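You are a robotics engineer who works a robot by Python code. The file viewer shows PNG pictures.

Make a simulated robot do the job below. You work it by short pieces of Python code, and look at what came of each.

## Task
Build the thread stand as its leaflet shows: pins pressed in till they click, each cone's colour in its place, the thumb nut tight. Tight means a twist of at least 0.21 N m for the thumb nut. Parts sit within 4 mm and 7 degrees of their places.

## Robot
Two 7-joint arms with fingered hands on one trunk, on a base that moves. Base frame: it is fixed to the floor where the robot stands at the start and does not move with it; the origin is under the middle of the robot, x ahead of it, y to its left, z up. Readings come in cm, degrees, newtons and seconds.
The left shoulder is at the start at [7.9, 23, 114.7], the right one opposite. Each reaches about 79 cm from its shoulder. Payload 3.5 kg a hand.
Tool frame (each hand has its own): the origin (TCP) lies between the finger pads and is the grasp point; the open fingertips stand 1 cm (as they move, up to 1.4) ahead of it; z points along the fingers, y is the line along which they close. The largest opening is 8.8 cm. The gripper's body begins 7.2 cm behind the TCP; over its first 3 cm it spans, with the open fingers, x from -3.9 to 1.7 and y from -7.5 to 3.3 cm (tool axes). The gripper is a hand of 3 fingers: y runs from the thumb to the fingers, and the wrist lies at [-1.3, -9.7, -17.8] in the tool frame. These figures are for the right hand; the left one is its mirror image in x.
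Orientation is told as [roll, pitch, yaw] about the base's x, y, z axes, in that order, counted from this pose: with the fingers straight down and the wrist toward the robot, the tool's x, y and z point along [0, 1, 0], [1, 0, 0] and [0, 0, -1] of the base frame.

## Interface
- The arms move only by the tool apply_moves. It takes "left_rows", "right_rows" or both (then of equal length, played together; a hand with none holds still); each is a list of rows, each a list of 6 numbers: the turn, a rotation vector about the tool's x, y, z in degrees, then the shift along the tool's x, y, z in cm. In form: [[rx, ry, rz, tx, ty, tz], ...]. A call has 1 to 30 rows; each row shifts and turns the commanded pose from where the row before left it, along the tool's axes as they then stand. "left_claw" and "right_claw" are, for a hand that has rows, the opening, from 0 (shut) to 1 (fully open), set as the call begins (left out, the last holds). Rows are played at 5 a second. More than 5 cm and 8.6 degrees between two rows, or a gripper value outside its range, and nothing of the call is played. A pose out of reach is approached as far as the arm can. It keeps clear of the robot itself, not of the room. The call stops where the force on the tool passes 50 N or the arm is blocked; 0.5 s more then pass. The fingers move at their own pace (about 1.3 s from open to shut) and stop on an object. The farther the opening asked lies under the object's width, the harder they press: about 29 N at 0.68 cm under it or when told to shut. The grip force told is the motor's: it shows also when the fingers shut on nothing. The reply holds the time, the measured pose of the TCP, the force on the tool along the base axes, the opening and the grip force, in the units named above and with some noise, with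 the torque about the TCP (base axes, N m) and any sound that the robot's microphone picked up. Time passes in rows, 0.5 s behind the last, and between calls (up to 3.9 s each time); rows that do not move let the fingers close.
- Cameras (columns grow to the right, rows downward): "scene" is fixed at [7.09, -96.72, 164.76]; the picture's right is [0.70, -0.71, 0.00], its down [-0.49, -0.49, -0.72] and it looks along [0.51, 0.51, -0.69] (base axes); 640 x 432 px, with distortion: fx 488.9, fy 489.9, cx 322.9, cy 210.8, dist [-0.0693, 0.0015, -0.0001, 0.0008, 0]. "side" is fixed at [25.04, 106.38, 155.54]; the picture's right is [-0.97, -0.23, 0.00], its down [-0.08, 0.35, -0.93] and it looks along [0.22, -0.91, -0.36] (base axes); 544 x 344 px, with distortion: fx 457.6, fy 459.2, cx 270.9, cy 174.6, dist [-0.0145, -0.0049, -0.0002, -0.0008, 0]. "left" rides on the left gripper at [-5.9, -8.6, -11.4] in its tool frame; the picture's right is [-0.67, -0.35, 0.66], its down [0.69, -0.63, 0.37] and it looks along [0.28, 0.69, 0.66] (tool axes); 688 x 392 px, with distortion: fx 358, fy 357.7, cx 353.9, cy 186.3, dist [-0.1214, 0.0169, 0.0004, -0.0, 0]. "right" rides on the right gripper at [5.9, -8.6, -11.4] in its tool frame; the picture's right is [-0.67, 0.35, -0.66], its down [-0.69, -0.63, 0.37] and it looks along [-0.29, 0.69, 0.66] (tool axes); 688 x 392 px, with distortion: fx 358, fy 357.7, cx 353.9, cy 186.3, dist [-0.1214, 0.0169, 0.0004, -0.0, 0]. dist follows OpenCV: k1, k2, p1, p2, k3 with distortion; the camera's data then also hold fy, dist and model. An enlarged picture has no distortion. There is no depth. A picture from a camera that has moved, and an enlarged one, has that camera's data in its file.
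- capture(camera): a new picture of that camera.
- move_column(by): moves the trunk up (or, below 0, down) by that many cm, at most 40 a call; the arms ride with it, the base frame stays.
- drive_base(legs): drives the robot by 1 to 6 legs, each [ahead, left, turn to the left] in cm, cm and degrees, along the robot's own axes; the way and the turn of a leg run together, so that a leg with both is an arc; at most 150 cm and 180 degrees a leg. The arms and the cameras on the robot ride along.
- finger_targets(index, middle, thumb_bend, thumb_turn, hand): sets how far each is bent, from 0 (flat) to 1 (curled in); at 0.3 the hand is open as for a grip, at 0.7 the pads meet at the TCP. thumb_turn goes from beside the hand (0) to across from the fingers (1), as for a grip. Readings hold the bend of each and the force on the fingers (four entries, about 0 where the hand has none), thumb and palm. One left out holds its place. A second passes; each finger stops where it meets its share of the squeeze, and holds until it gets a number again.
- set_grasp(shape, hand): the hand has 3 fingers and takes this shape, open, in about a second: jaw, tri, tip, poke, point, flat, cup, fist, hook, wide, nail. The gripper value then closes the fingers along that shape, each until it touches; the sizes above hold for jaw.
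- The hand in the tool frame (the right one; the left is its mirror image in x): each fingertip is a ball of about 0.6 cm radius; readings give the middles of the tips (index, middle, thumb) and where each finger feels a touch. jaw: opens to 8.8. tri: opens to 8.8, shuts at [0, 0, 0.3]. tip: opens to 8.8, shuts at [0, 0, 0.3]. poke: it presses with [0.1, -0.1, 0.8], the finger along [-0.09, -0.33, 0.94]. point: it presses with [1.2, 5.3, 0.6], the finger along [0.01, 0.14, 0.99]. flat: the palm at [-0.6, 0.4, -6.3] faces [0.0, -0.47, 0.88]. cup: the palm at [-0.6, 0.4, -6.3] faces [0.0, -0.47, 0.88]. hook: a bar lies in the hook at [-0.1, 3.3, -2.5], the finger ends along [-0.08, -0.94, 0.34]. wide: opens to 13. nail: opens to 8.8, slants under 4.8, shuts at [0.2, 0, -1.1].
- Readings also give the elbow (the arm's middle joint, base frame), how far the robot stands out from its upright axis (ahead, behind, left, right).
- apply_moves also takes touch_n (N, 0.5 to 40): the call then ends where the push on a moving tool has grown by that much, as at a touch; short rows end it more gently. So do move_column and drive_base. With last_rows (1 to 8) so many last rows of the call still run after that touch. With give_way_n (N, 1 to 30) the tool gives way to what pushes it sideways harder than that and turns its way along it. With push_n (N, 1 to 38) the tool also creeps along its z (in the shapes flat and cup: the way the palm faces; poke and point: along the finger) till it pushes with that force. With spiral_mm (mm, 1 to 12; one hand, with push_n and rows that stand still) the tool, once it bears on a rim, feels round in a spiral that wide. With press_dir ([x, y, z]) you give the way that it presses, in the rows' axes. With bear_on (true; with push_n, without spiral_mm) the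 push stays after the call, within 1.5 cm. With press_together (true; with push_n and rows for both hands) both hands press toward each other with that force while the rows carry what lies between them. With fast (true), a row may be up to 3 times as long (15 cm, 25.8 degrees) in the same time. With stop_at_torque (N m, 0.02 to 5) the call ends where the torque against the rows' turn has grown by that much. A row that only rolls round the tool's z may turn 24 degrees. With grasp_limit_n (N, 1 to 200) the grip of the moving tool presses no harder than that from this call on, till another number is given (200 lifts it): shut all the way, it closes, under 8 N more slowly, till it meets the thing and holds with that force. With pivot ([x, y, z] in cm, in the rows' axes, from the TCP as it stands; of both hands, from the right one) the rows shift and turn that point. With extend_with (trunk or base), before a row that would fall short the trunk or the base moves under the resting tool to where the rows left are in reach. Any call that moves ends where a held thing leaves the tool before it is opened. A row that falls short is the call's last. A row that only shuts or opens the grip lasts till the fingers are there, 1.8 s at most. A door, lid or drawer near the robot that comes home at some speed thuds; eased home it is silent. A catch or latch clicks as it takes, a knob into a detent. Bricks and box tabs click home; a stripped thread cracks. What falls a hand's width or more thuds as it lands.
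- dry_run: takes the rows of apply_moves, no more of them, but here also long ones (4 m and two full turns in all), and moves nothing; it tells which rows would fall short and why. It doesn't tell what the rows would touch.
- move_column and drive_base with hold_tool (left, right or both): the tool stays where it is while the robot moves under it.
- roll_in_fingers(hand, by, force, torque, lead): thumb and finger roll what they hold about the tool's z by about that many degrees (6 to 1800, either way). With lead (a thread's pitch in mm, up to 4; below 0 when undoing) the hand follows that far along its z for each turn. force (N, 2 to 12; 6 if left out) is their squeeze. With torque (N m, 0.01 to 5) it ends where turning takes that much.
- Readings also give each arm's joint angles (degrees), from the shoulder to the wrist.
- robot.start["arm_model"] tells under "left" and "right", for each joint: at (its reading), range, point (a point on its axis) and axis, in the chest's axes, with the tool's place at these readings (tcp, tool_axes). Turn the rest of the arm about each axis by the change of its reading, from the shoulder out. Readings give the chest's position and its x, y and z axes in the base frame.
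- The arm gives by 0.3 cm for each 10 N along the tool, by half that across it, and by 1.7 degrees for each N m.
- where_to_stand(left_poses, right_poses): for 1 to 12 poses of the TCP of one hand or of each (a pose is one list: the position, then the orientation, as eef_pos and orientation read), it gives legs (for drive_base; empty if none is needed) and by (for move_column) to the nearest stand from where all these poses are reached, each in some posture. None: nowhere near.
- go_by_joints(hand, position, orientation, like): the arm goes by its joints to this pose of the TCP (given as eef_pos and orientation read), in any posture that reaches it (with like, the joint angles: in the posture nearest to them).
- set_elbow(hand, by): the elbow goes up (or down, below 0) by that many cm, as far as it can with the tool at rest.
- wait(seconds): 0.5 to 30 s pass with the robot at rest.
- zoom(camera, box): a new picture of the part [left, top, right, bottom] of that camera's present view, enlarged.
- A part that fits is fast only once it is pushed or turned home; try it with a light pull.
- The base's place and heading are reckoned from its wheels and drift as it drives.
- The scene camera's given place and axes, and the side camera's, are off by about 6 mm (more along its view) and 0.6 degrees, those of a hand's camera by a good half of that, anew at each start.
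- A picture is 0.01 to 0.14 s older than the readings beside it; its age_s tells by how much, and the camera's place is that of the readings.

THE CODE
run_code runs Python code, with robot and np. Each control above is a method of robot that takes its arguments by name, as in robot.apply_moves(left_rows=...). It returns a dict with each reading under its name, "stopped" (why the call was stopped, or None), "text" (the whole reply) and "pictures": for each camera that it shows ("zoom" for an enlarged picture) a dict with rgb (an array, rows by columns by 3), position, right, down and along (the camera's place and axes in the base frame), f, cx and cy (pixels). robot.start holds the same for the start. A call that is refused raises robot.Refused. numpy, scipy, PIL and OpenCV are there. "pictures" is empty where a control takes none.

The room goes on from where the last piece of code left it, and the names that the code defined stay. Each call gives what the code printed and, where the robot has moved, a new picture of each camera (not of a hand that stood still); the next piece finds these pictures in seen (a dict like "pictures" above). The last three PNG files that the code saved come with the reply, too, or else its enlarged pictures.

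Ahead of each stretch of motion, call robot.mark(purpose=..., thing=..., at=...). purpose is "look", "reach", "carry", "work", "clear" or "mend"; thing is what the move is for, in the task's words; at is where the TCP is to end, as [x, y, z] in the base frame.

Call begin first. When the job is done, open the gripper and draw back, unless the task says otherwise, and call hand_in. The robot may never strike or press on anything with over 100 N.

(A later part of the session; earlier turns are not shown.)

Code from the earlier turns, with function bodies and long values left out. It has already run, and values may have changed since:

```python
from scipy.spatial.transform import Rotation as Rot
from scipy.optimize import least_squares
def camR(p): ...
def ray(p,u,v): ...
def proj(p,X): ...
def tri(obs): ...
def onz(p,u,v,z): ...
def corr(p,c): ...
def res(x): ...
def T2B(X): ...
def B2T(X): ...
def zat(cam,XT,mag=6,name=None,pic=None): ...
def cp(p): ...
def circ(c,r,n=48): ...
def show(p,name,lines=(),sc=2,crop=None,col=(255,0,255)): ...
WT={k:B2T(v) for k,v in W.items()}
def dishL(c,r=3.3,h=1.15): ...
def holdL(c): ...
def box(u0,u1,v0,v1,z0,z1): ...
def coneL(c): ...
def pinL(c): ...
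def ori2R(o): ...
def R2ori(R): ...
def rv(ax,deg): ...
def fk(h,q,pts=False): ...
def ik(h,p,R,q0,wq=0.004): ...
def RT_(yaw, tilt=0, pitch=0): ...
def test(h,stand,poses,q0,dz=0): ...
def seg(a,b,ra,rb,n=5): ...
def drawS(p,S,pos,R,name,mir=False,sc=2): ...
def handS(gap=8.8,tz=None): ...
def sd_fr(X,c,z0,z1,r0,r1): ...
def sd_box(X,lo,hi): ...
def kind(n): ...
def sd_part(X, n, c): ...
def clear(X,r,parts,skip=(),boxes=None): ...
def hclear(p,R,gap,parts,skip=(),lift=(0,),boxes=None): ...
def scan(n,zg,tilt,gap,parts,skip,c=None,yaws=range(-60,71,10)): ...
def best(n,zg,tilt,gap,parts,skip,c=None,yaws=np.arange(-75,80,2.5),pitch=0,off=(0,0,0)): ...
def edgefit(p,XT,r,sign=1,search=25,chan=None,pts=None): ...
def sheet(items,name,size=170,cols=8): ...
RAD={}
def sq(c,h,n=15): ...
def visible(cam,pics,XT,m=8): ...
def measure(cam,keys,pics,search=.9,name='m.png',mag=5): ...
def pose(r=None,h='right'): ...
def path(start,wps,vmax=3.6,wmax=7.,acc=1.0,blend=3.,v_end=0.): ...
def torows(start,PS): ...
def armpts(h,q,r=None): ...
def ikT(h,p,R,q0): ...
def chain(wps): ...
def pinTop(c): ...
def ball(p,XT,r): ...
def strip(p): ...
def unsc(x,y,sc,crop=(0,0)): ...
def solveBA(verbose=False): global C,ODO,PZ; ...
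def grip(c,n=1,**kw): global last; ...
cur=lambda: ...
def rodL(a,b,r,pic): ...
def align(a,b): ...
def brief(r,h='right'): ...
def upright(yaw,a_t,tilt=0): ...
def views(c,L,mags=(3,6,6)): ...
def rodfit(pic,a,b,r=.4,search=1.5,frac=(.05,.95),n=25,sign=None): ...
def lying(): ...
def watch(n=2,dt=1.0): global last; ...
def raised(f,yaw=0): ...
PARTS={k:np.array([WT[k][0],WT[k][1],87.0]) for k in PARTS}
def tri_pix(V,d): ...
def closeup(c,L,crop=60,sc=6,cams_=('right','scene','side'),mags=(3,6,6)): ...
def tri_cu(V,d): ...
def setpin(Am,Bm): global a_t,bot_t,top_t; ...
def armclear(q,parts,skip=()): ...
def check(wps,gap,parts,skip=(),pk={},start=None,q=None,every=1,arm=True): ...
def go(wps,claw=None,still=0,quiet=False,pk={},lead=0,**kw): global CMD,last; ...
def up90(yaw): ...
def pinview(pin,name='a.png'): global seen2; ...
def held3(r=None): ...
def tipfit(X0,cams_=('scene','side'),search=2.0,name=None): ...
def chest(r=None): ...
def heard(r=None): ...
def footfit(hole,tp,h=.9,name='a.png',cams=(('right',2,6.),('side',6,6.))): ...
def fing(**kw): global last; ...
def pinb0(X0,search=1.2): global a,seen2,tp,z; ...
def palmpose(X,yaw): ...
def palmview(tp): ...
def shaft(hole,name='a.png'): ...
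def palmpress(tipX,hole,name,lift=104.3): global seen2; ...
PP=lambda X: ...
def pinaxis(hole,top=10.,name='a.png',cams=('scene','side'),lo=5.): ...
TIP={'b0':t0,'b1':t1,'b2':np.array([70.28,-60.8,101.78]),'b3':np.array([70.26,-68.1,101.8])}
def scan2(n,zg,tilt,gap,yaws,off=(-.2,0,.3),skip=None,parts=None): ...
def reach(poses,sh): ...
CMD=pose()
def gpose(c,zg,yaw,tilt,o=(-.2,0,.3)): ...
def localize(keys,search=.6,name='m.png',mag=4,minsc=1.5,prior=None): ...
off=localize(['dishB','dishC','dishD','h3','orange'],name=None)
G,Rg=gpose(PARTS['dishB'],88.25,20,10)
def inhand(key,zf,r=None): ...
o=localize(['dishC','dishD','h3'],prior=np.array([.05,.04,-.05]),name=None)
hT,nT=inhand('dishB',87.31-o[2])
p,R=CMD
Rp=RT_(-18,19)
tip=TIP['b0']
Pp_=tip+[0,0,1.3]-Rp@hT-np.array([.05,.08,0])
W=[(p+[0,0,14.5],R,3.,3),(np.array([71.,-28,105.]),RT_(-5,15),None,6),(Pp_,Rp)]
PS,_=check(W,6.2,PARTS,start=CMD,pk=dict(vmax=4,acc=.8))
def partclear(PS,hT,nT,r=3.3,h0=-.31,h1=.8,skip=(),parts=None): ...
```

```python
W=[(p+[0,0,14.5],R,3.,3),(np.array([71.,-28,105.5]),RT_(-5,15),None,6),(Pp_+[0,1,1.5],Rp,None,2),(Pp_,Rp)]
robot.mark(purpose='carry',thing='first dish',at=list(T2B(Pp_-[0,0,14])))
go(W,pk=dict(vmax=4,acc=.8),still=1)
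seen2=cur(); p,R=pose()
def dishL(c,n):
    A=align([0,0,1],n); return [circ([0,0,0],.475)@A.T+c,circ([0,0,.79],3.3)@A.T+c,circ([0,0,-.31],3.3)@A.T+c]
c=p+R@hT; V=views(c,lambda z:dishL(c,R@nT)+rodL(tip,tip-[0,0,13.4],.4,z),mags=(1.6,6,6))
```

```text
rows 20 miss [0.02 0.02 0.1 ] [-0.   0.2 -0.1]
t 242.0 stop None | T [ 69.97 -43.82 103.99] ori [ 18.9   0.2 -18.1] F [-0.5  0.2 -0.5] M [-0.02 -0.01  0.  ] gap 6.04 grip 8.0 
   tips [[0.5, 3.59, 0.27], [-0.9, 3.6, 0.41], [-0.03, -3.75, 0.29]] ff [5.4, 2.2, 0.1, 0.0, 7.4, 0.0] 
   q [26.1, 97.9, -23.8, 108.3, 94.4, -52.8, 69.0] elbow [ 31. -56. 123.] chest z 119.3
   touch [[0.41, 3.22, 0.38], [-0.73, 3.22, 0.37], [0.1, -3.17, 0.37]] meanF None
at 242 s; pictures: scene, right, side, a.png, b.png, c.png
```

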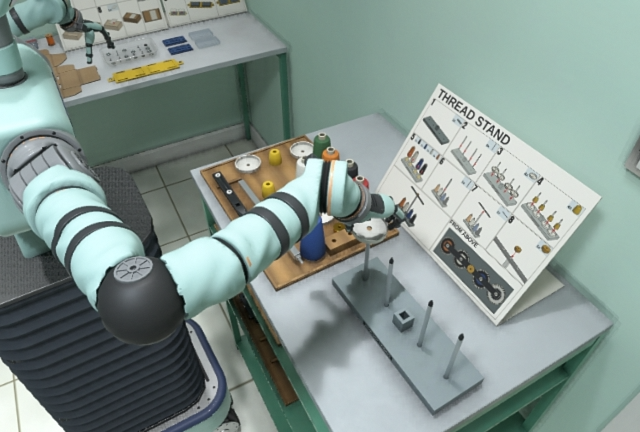

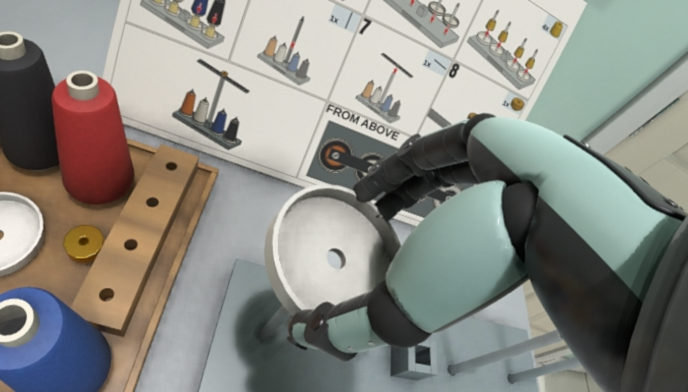

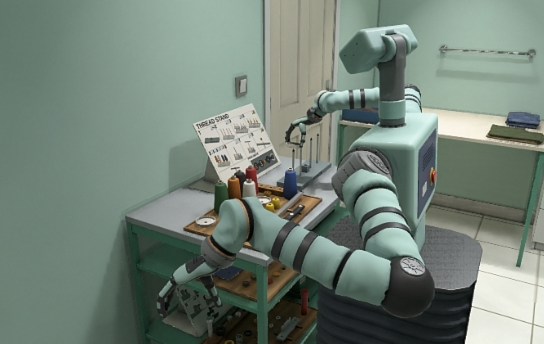

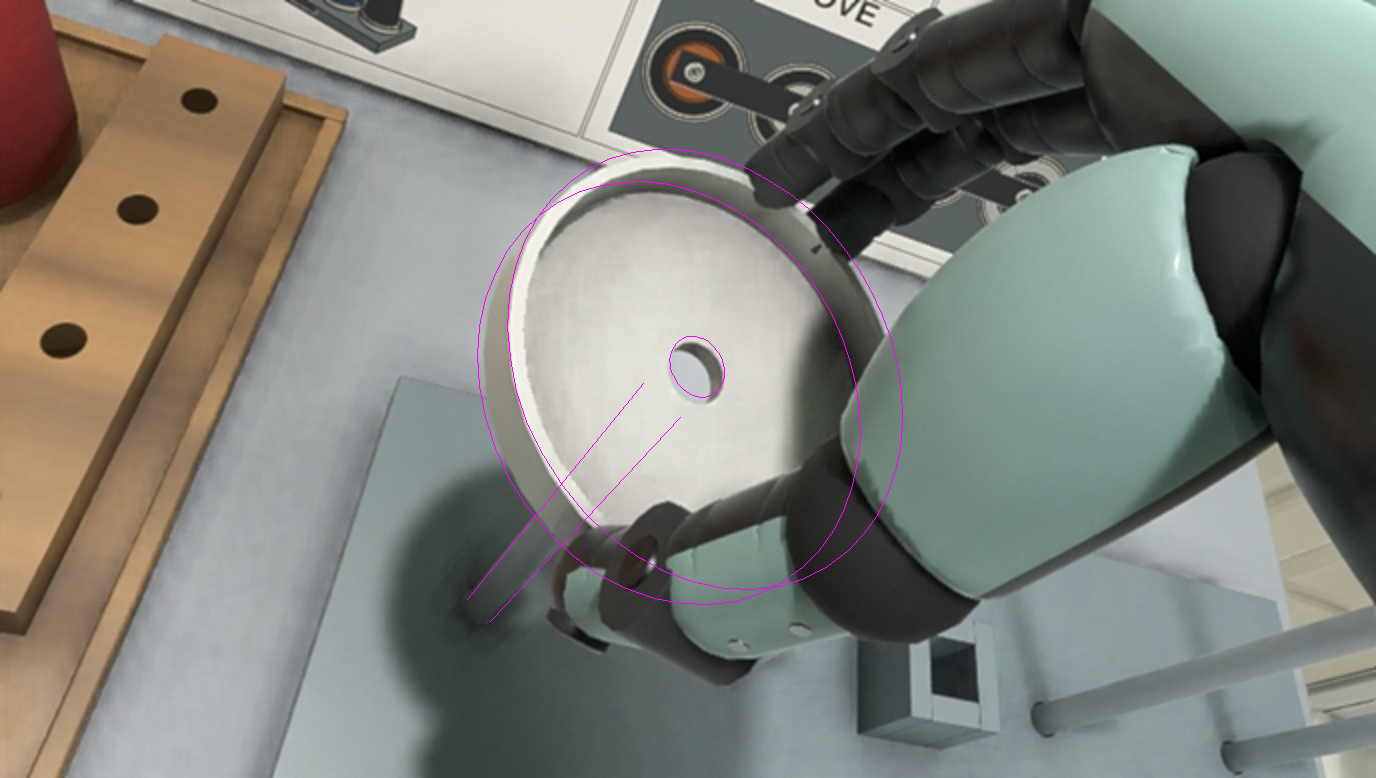

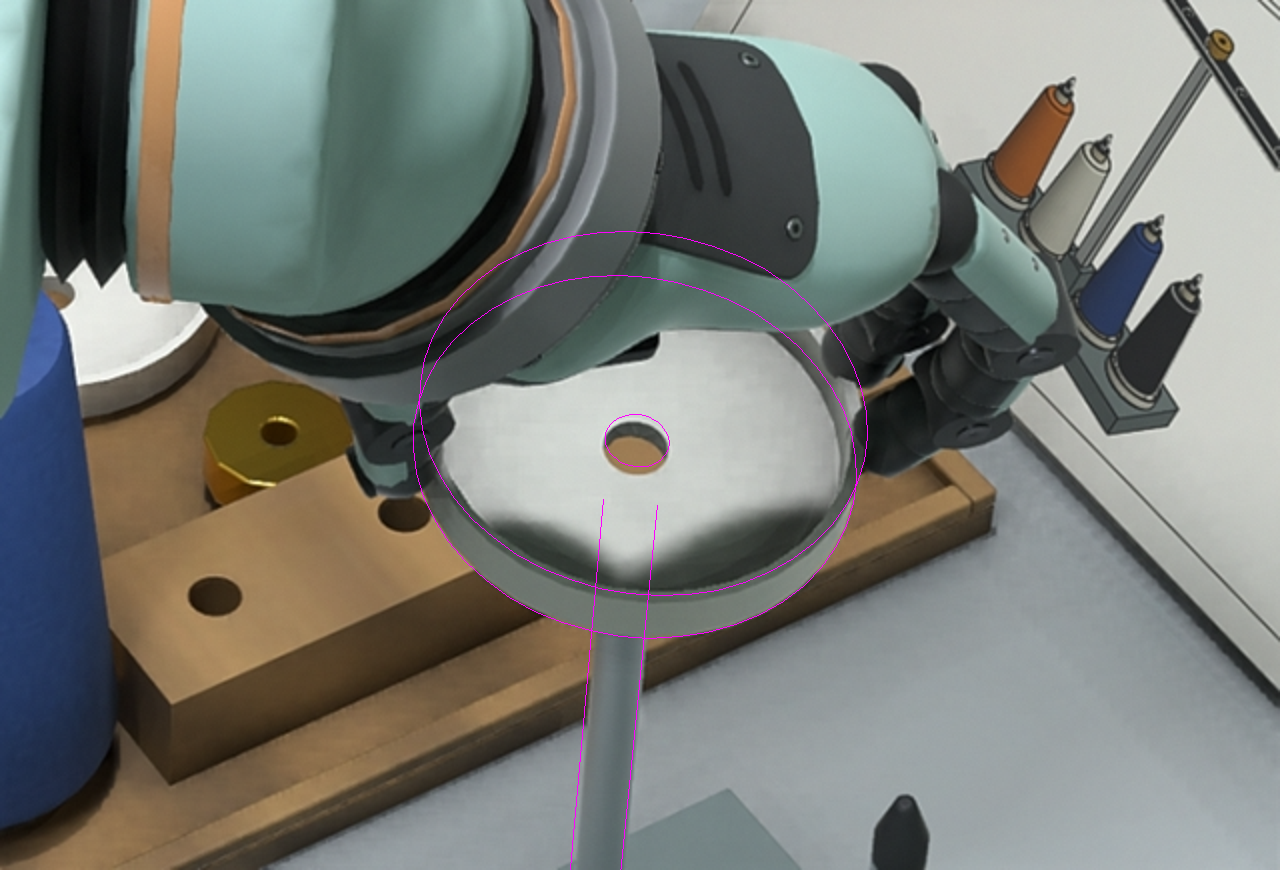

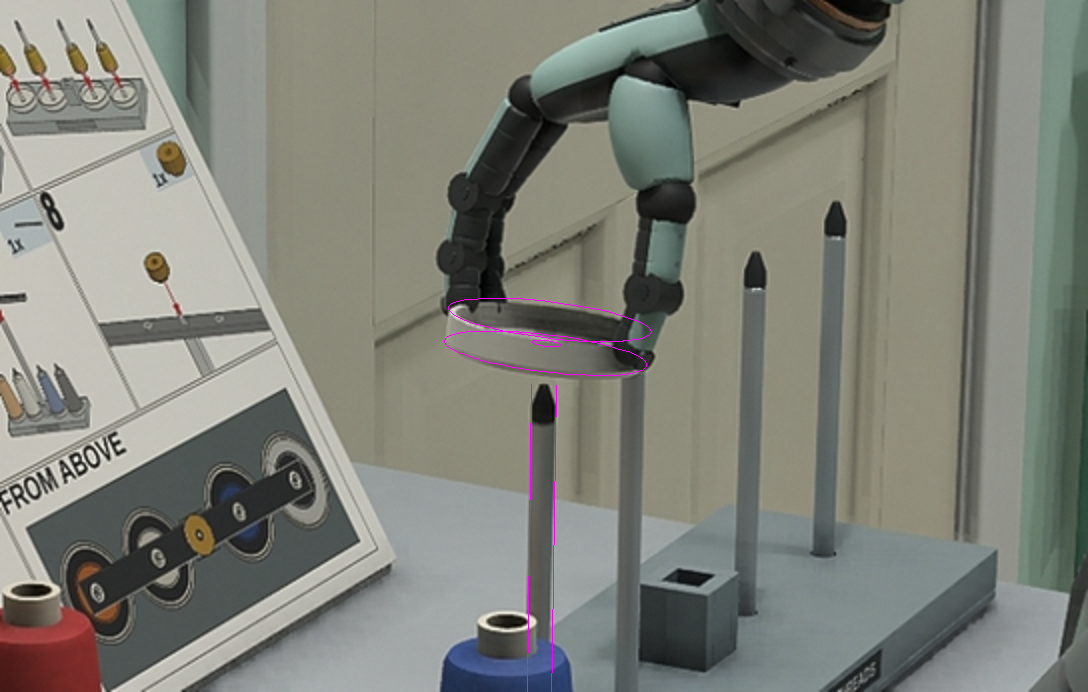

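```python
p,R=CMD; z0=pose()[0][2]
go([(p+[.06,.07,-.7],R,.5,.3),(p+[.06,.07,-2.2],R,.35,.3),(p+[.11,.07,-7.5],R,.5)],pk=dict(acc=.35),touch_n=3.5)
print('down',z0-pose()[0][2])
seen2=cur(); p,R=pose(); c=p+R@hT; V=views(c+[0,0,3],lambda z:dishL(c,R@nT),mags=(1.6,6,6))
```

```text
rows 17 miss [-0.09  0.04 -0.19] [-0.1  0.1 -0. ]
t 245.8 stop None | T [ 69.97 -43.72  96.23] ori [ 18.9   0.1 -18.1] F [-0.5 -0.1 -0.6] M [-0.04 -0.    0.03] gap 6.03 grip 7.9 
   tips [[0.5, 3.59, 0.27], [-0.9, 3.6, 0.41], [0.03, -3.67, 0.3]] ff [5.0, 2.6, 0.1, 0.1, 7.1, 0.0] 
   q [21.8, 89.7, -27.4, 106.8, 80.3, -47.3, 71.0] elbow [ 32. -56. 119.] chest z 119.3
   touch [[0.43, 3.21, 0.52], [-0.84, 3.28, 0.43], [0.13, -3.17, 0.27]] meanF None
down 7.759999999999991
at 246 s; pictures: scene, right, side, a.png, b.png, c.png
```

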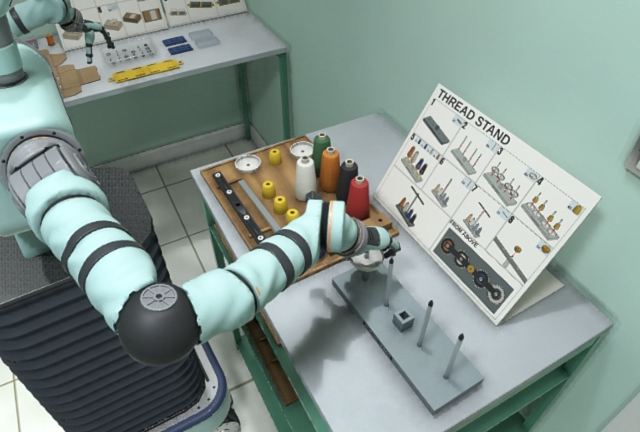

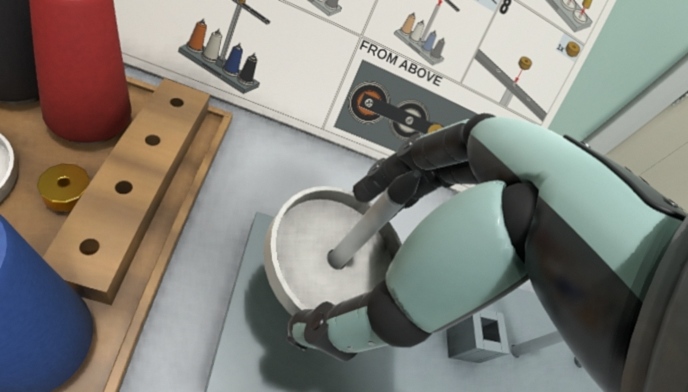

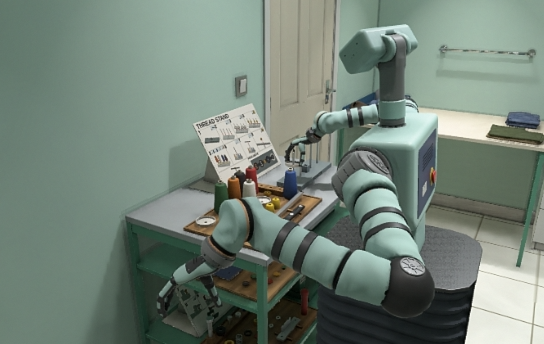

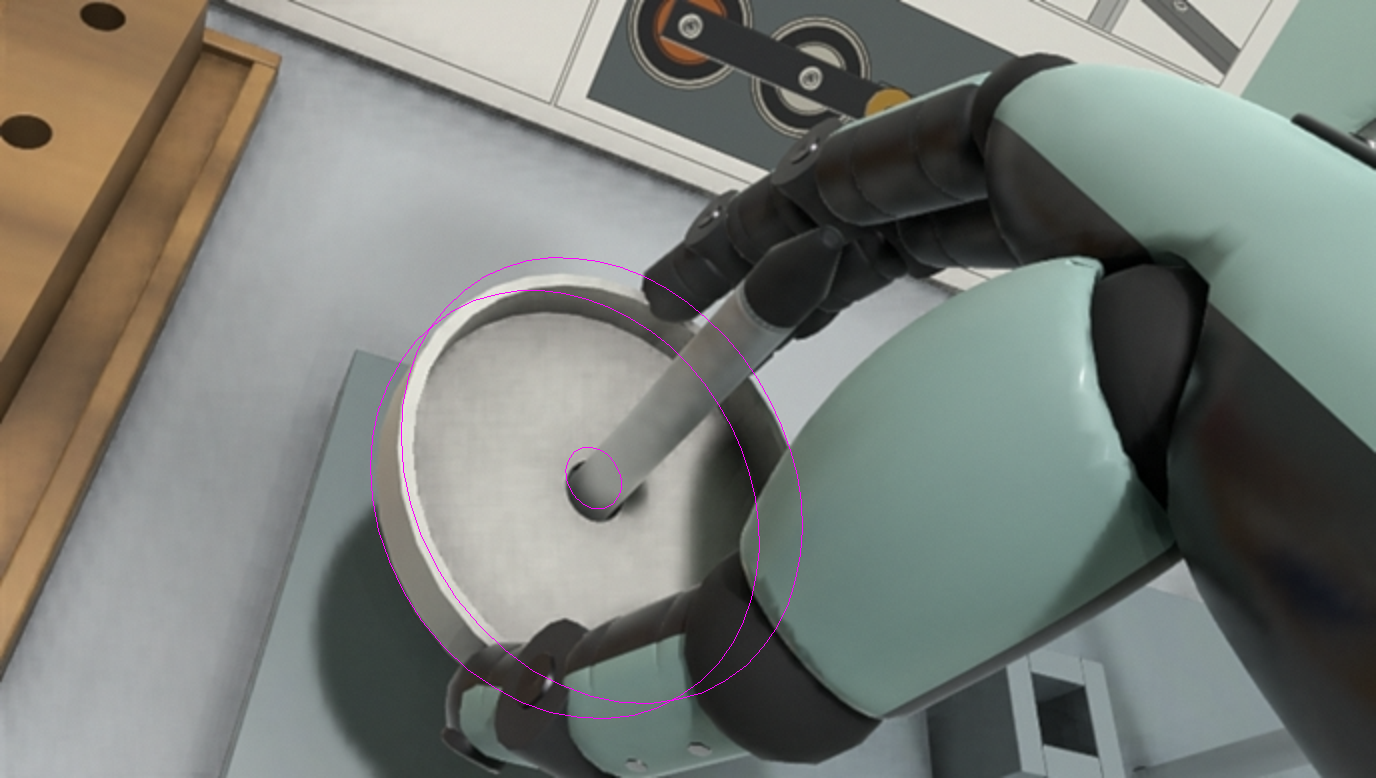

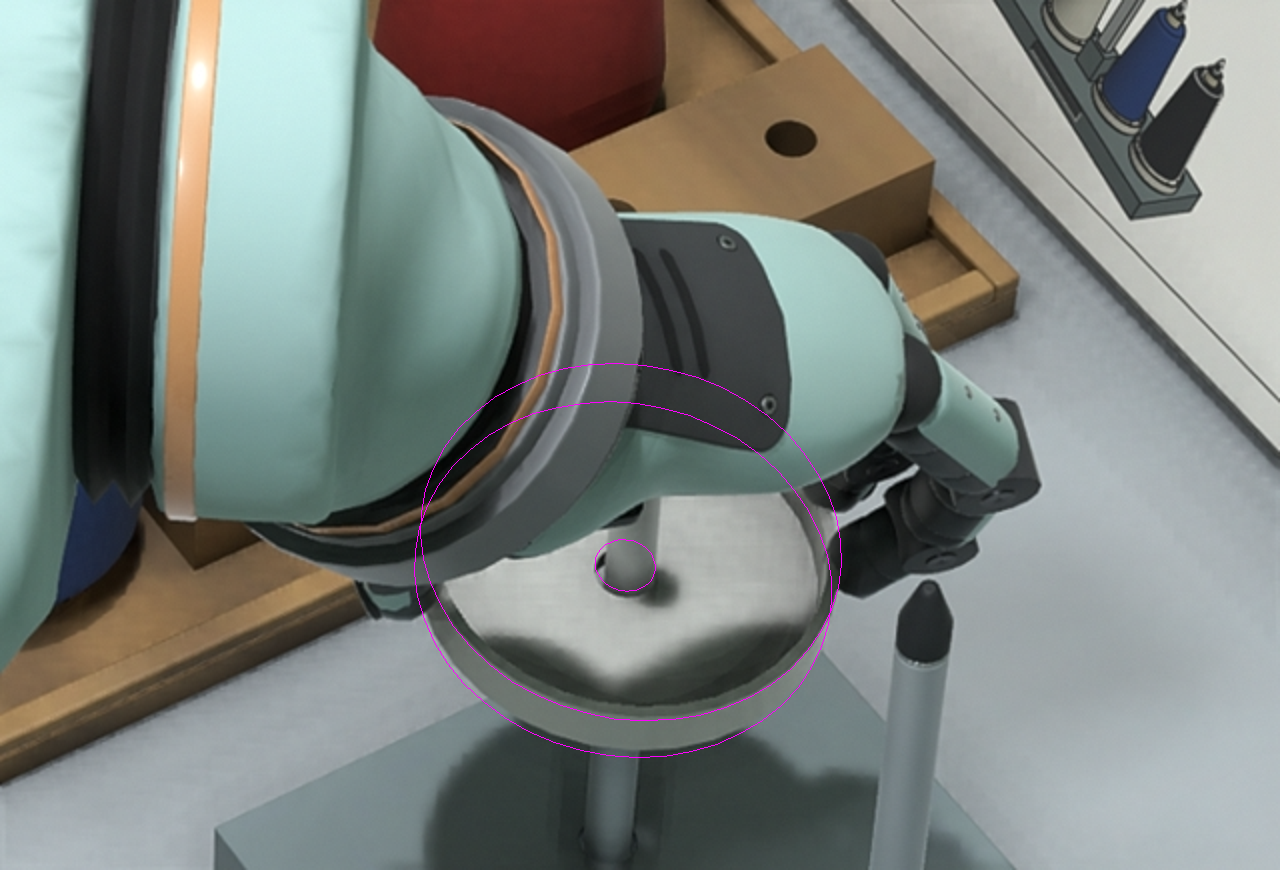

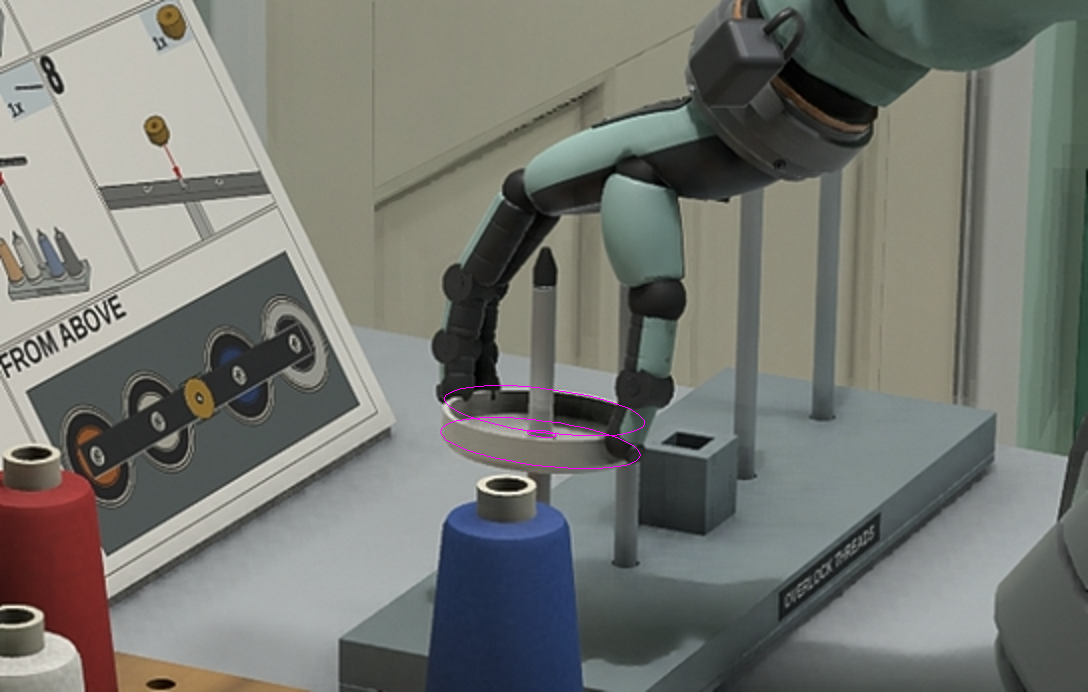

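```python
p,R=CMD; z0=pose()[0][2]
go([(p+[.1,0,-5.6],R,.5,.3),(p+[.1,0,-6.45],R,.25)],pk=dict(acc=.5),touch_n=3)
print('down',z0-pose()[0][2])
seen2=cur(); p,R=pose(); c=p+R@hT; V=views(c+[0,0,4],lambda z:dishL(np.array([70.23,-43.64,88.71]),[0,0,1]),mags=(1.3,6,6))
```

```text
rows 15 miss [ 0.08 -0.01  0.2 ] [ 0.1 -0.2 -0. ]
t 249.5 stop stopped in row 15 (right hand): the force on the tool changed by as much as was asked; the commanded pose now lies on the row's line, as far along as the tool got | T [ 70.22 -43.76  90.12] ori [ 19.1  -0.1 -18.1] F [ 0.  -0.5  1.9] M [-0.02 -0.08 -0.01] gap 5.6 grip 8.4 
   tips [[0.49, 3.09, 0.43], [-0.93, 3.66, 0.26], [-0.01, -3.5, 0.3]] ff [6.2, 4.4, 0.0, 0.1, 6.7, 0.0] 
   q [19.4, 81.7, -29.9, 102.6, 70.5, -43.7, 70.4] elbow [ 32. -56. 114.] chest z 119.3
   >> stopped in row 15 (right hand): the force on the tool changed by as much as was asked; the commanded pose now lies on the row's line, as far along as the tool got
   touch [[0.41, 3.28, 0.96], [-0.88, 3.27, 0.34], [0.11, -3.07, 0.31]] meanF None
down 6.109999999999999
at 250 s; pictures: scene, right, side, a.png, b.png, c.png
```

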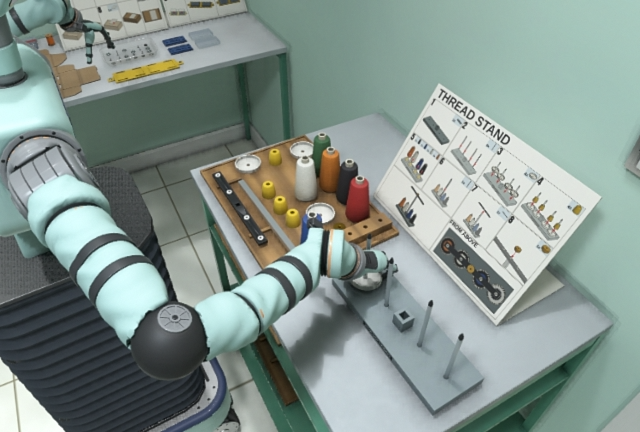

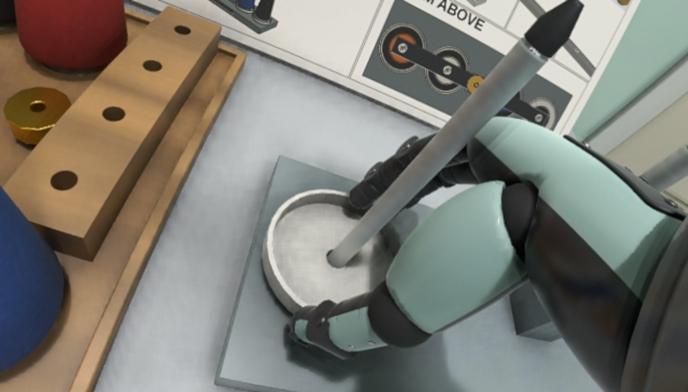

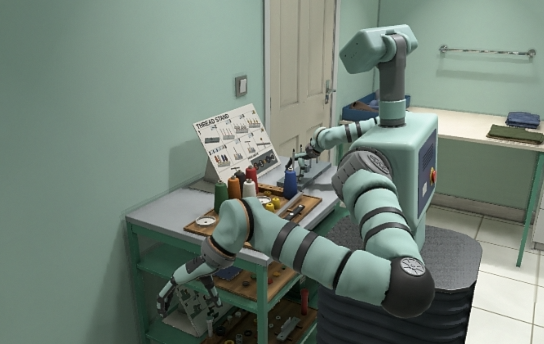

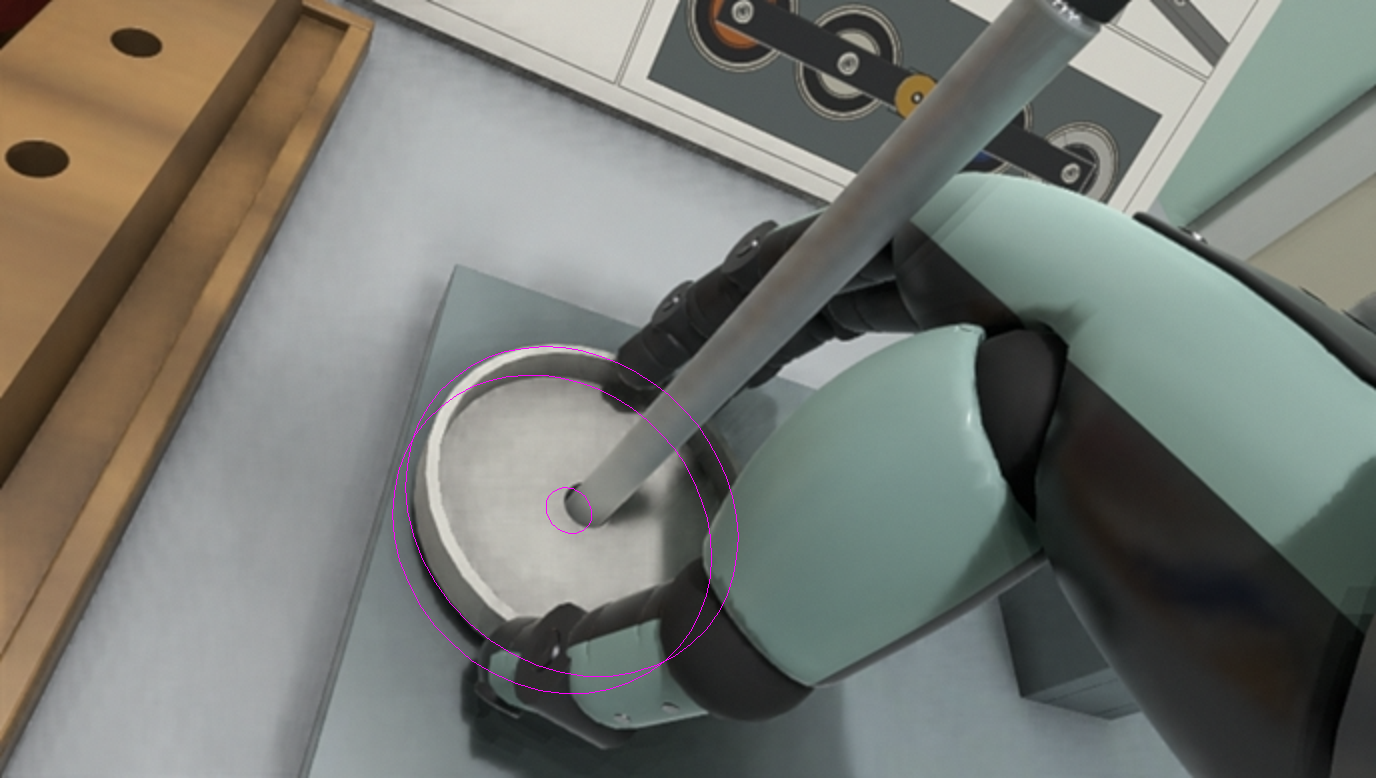

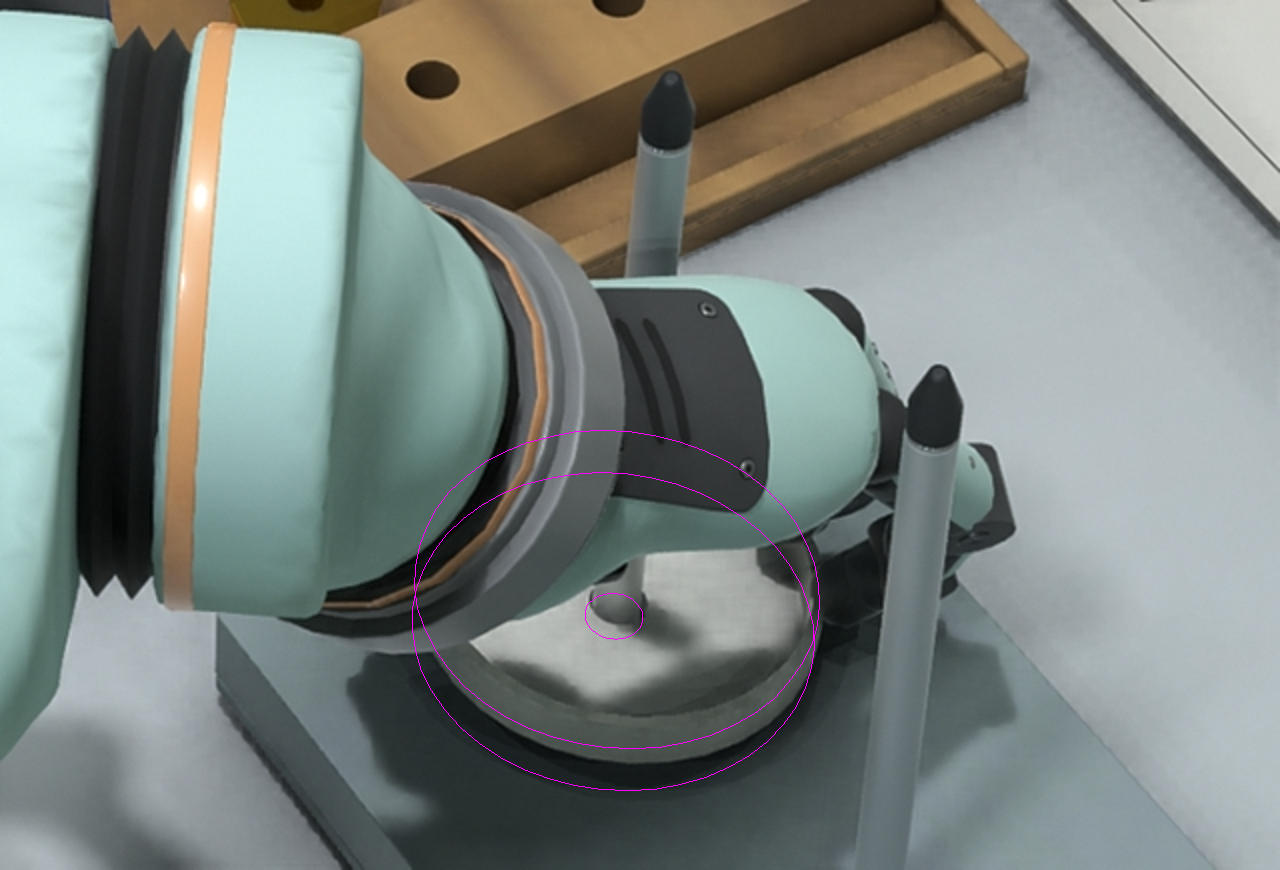

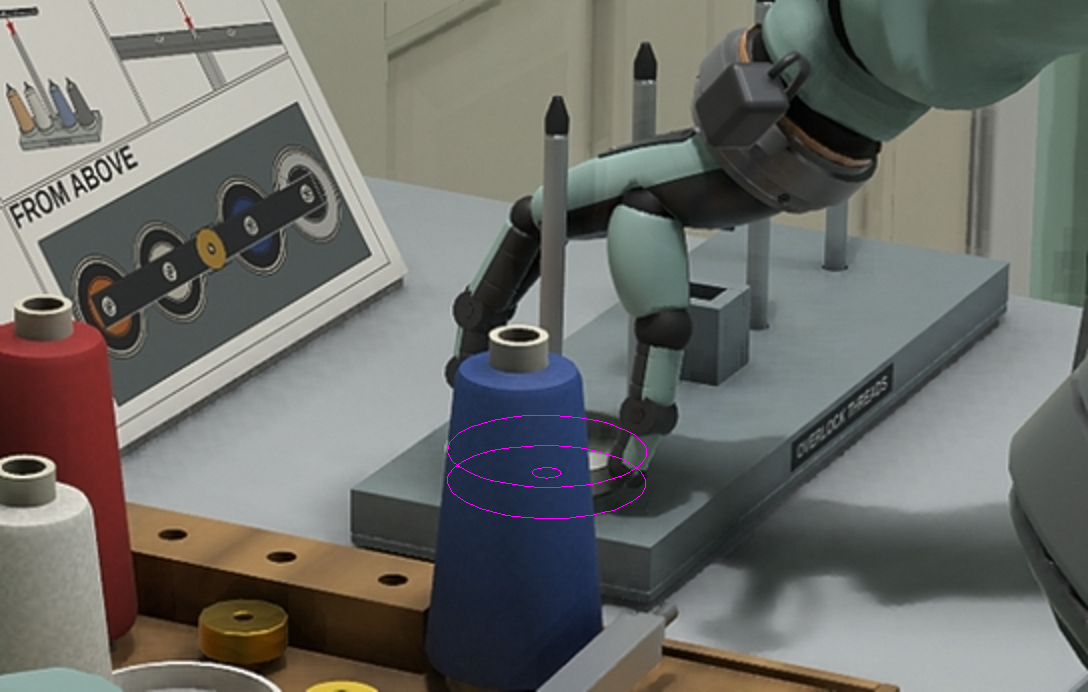

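```python
PARTS['dish0']=np.array([70.23,-43.64,88.4])
off=np.array([.06,.06,-.03])
p,R=CMD
G,Rg=gpose(PARTS['dishC'],88.1,20,6)
robot.mark(purpose='clear',thing='first dish',at=list(T2B(p+[0,0,14])))
W1=[(p+[0,0,14.5],R,3.,2.5),(np.array([68.5,-30,105.]),RT_(-8,15))]
W2=[(np.array([66.5,-8,101.5]),RT_(16,8),None,5),(G+[0,0,7],Rg,3,3),(G+[0,0,1.7],Rg,2.5)]
PS,_=check(W1+W2,7.5,PARTS,start=CMD,pk=dict(vmax=4.5,acc=1.1),skip=('dish0',))
def go2(W,ksplit,mark2,claw=None,claw2=None,lead=0,still=0,pk={},**kw):
    """one flowing path in two calls would stop; so the mark is set for the larger part"""
    robot.mark(**mark2); return go(W,claw=claw,lead=lead,still=still,pk=pk,**kw)
grip(7.5/8.8,n=1)
seen2=cur(); V=views(PARTS['dish0']+[0,0,1],lambda z:dishL(np.array([70.23,-43.64,88.71]),[0,0,1]),mags=(0,6,0))
```

```text
22 rows: 0.7pinB0 0.7pinB0 1.2pinB0 2.4pinB0 2.8pinB0 3.5pinB0 3.6pinB0 6.1blue 5.6blue 6.5blue 7.8white 4.4white 3.1white 4.6white 6.6white 8.5green 6.8h3 5.2h3 3.8h3 2.4h3 1.5h3 1.0dishC
   arm (np.float64(8.0), 'blue', 21) q end [ 63.  26. -66. 104.  58. -89.  96.] elbow [ 53. -32. 106.] err 0.00
t 251.0 stop None | T [ 70.1  -43.73  90.12] ori [ 19.    0.  -18.2] F [-0.3 -0.8  0.4] M [ 0.01 -0.01 -0.01] gap 7.55 grip 0.1 
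   tips [[0.56, 4.43, 0.24], [-0.9, 4.36, 0.4], [0.06, -4.45, 0.2]] ff [0.1, 0.1, 0.0, 0.1, 0.0, 0.0] 
   q [19.5, 81.6, -30.0, 102.6, 70.6, -43.9, 70.5] elbow [ 32. -56. 114.] chest z 119.3
   touch None meanF [ 0.11 -0.2   0.91]
at 251 s; pictures: scene, right, side, b.png
```

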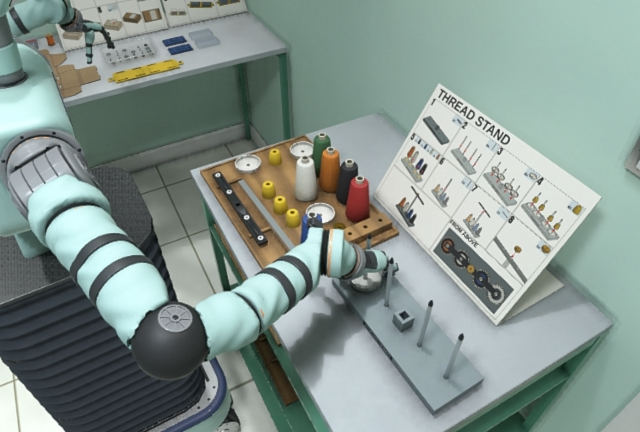

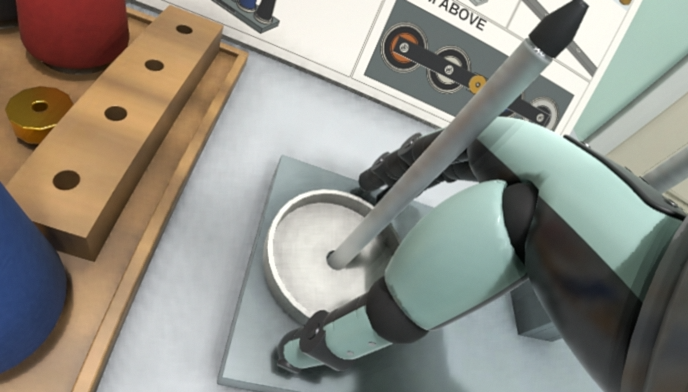

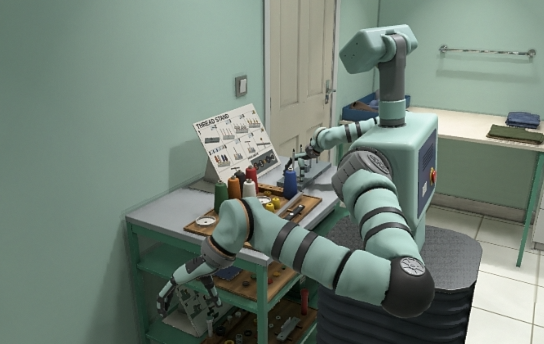

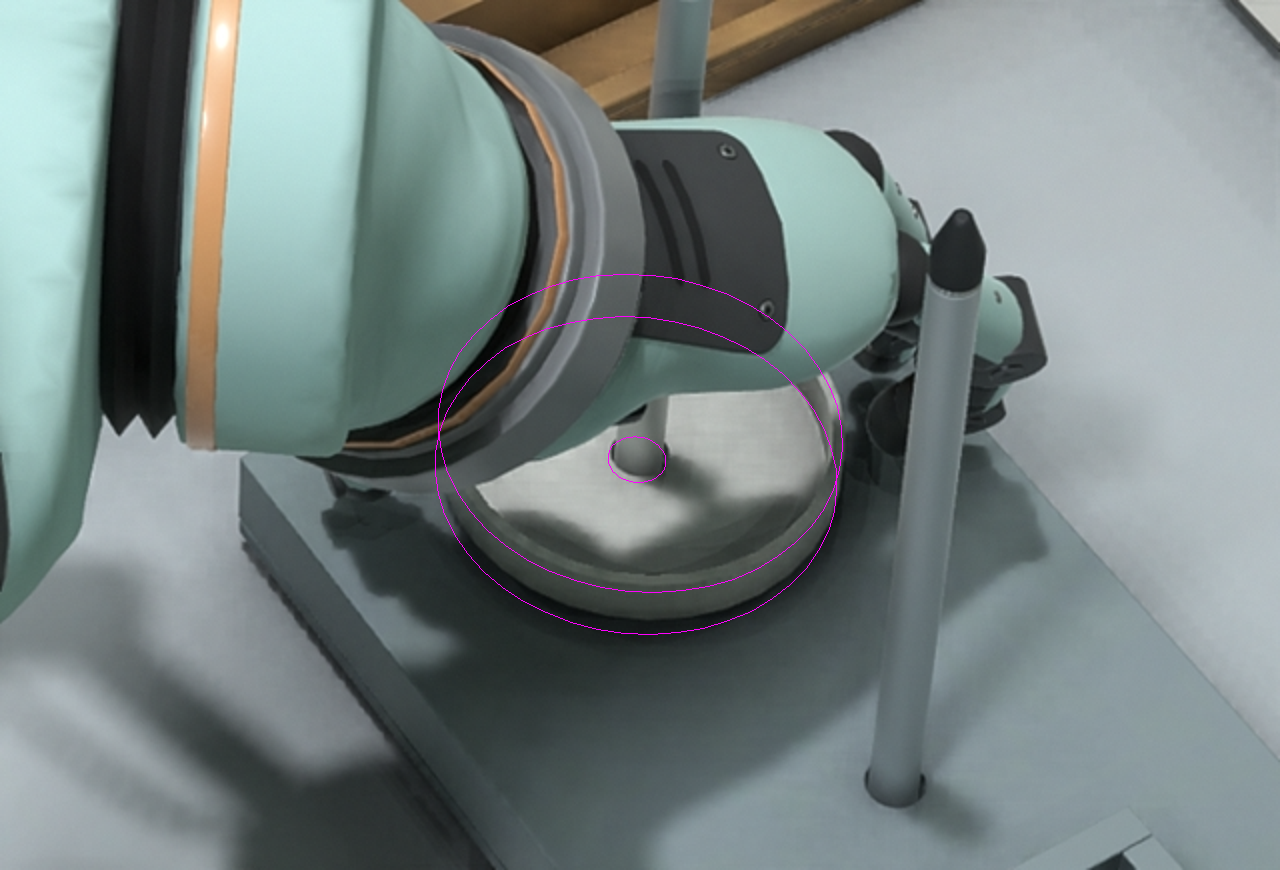

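```python
robot.mark(purpose='reach',thing='second dish',at=list(T2B(G)))
go(W1+W2,pk=dict(vmax=4.5,acc=1.1),still=1)
o=localize(['dishC','dishD','h3','h2'],prior=off)
seen2=cur(); err=pose()[0]+o-G-off; print(err)
V=views(PARTS['dish0']+[0,0,1],lambda z:dishL(np.array([70.23,-43.64,88.71]),[0,0,1]),mags=(0,6,0))
```

```text
rows 23 miss [-0.02  0.1  -0.05] [ 0.2  0.3 -0.1]
t 256.5 stop None | T [65.68  2.87 89.78] ori [ 6.3  0.2 19.9] F [0.2 0.8 0.1] M [-0.01  0.02  0.  ] gap 7.61 grip 0.0 
   tips [[0.56, 4.43, 0.24], [-0.91, 4.34, 0.34], [0.06, -4.45, 0.2]] ff [0.0, 0.1, 0.1, 0.0, 0.0, 0.0] 
   q [62.5, 26.1, -65.7, 104.9, 57.8, -90.8, 96.6] elbow [ 53. -32. 106.] chest z 119.25
   touch None meanF None
dishC [-0.03  0.27]; 
  true-reported [ 0.18  0.19  0.03  0.01 -0.01  0.  ] sd [0.1  0.04 0.14] res 0.2
[0.11 0.23 1.71]
at 257 s; pictures: scene, right, side, m.png, b.png
```

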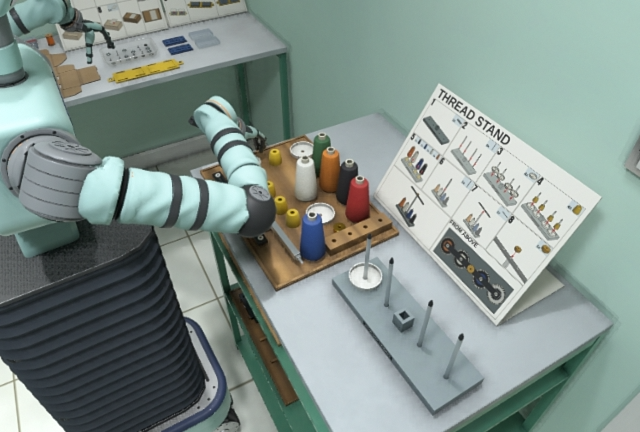

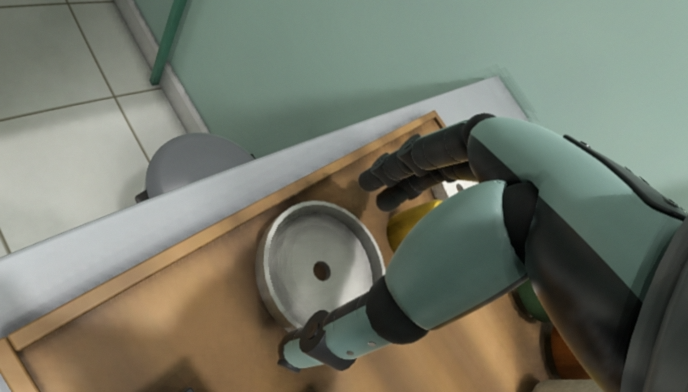

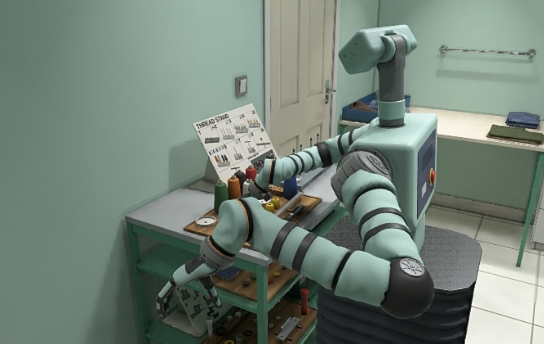

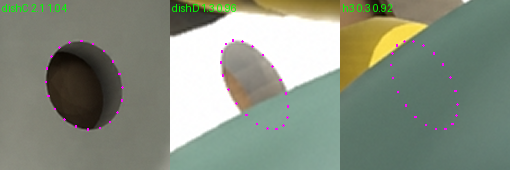

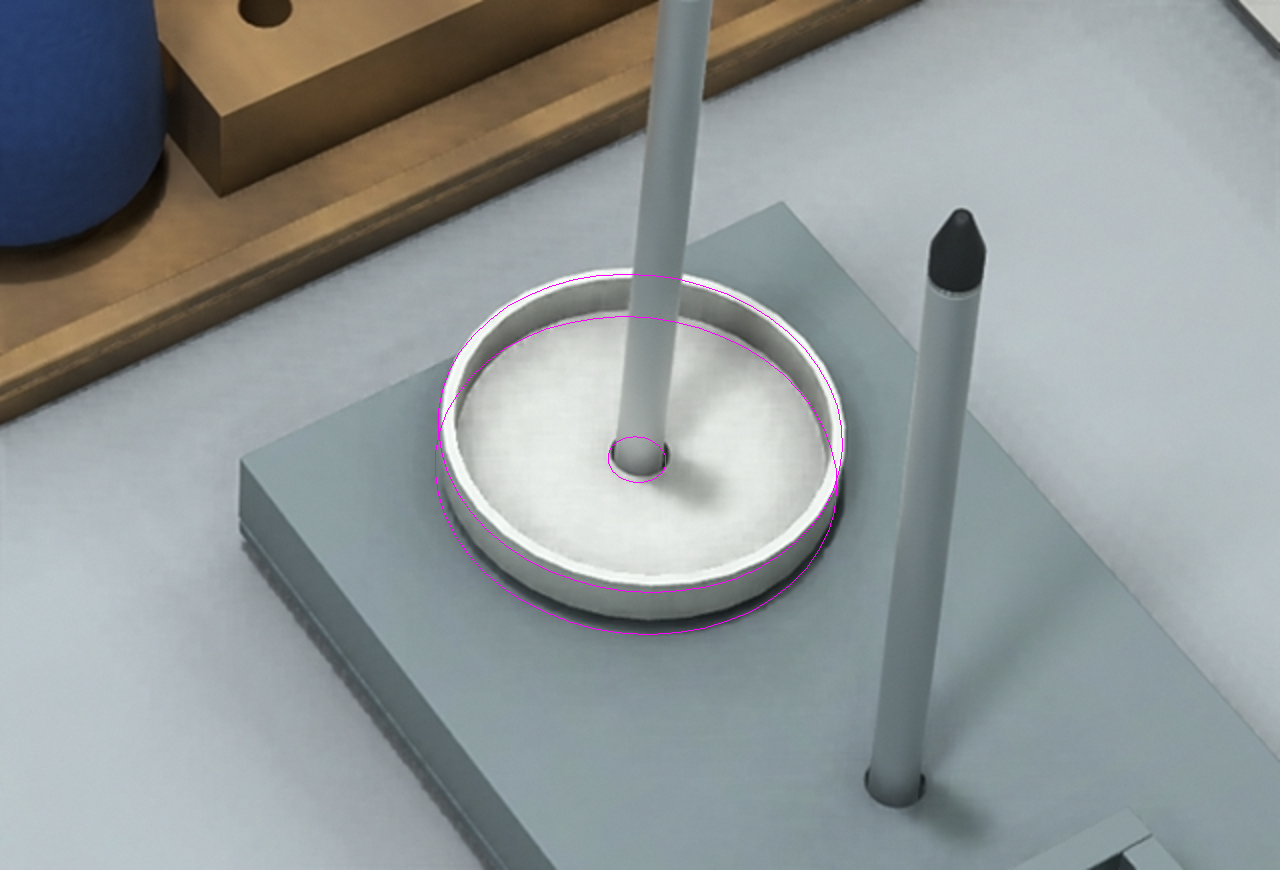

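```python
def sink(err,extra=.25,touch=1.5,close=6):
    p,R=CMD; c=p-[err[0],err[1],0]
    go([(c+[0,0,-err[2]*.55],R,.6,.3),(c+[0,0,-err[2]-extra],R,.2)],pk=dict(acc=.35),touch_n=touch)
    grip(0,n=2,grasp_limit_n=close)
sink(err,.2)
```

```text
rows 7 miss [-0.17 -0.08  0.12] [ 0.2  0.2 -0. ]
t 258.3 stop None | T [65.42  2.49 88.02] ori [ 6.3  0.2 19.9] F [-0.3  0.5  0.7] M [ 0.02 -0.06  0.01] gap 7.58 grip 0.2 
   tips [[0.56, 4.43, 0.24], [-0.91, 4.34, 0.34], [0.06, -4.45, 0.2]] ff [0.0, 0.7, 0.0, 0.1, 0.0, 0.0] 
   q [60.4, 26.1, -66.8, 104.0, 54.6, -88.2, 95.5] elbow [ 52. -32. 105.] chest z 119.25
   touch [None, [-1.31, 4.51, 1.06], None] meanF None
t 259.8 stop None | T [65.42  2.49 87.99] ori [ 6.3  0.2 19.9] F [ 0.3  0.1 -0.1] M [-0.01  0.04 -0.01] gap 5.89 grip 6.0 
   tips [[0.5, 3.55, 0.32], [-0.93, 3.54, 0.24], [0.03, -3.64, 0.21]] ff [4.1, 1.7, 0.0, 0.0, 5.8, 0.1] 
   q [60.4, 26.1, -66.8, 104.0, 54.6, -88.2, 95.5] elbow [ 52. -32. 105.] chest z 119.25
   touch [[0.52, 3.24, 0.29], [-0.69, 3.16, 0.37], [0.05, -3.17, 0.19]] meanF [0.02 0.05 0.19]
at 260 s; pictures: scene, right, side
```

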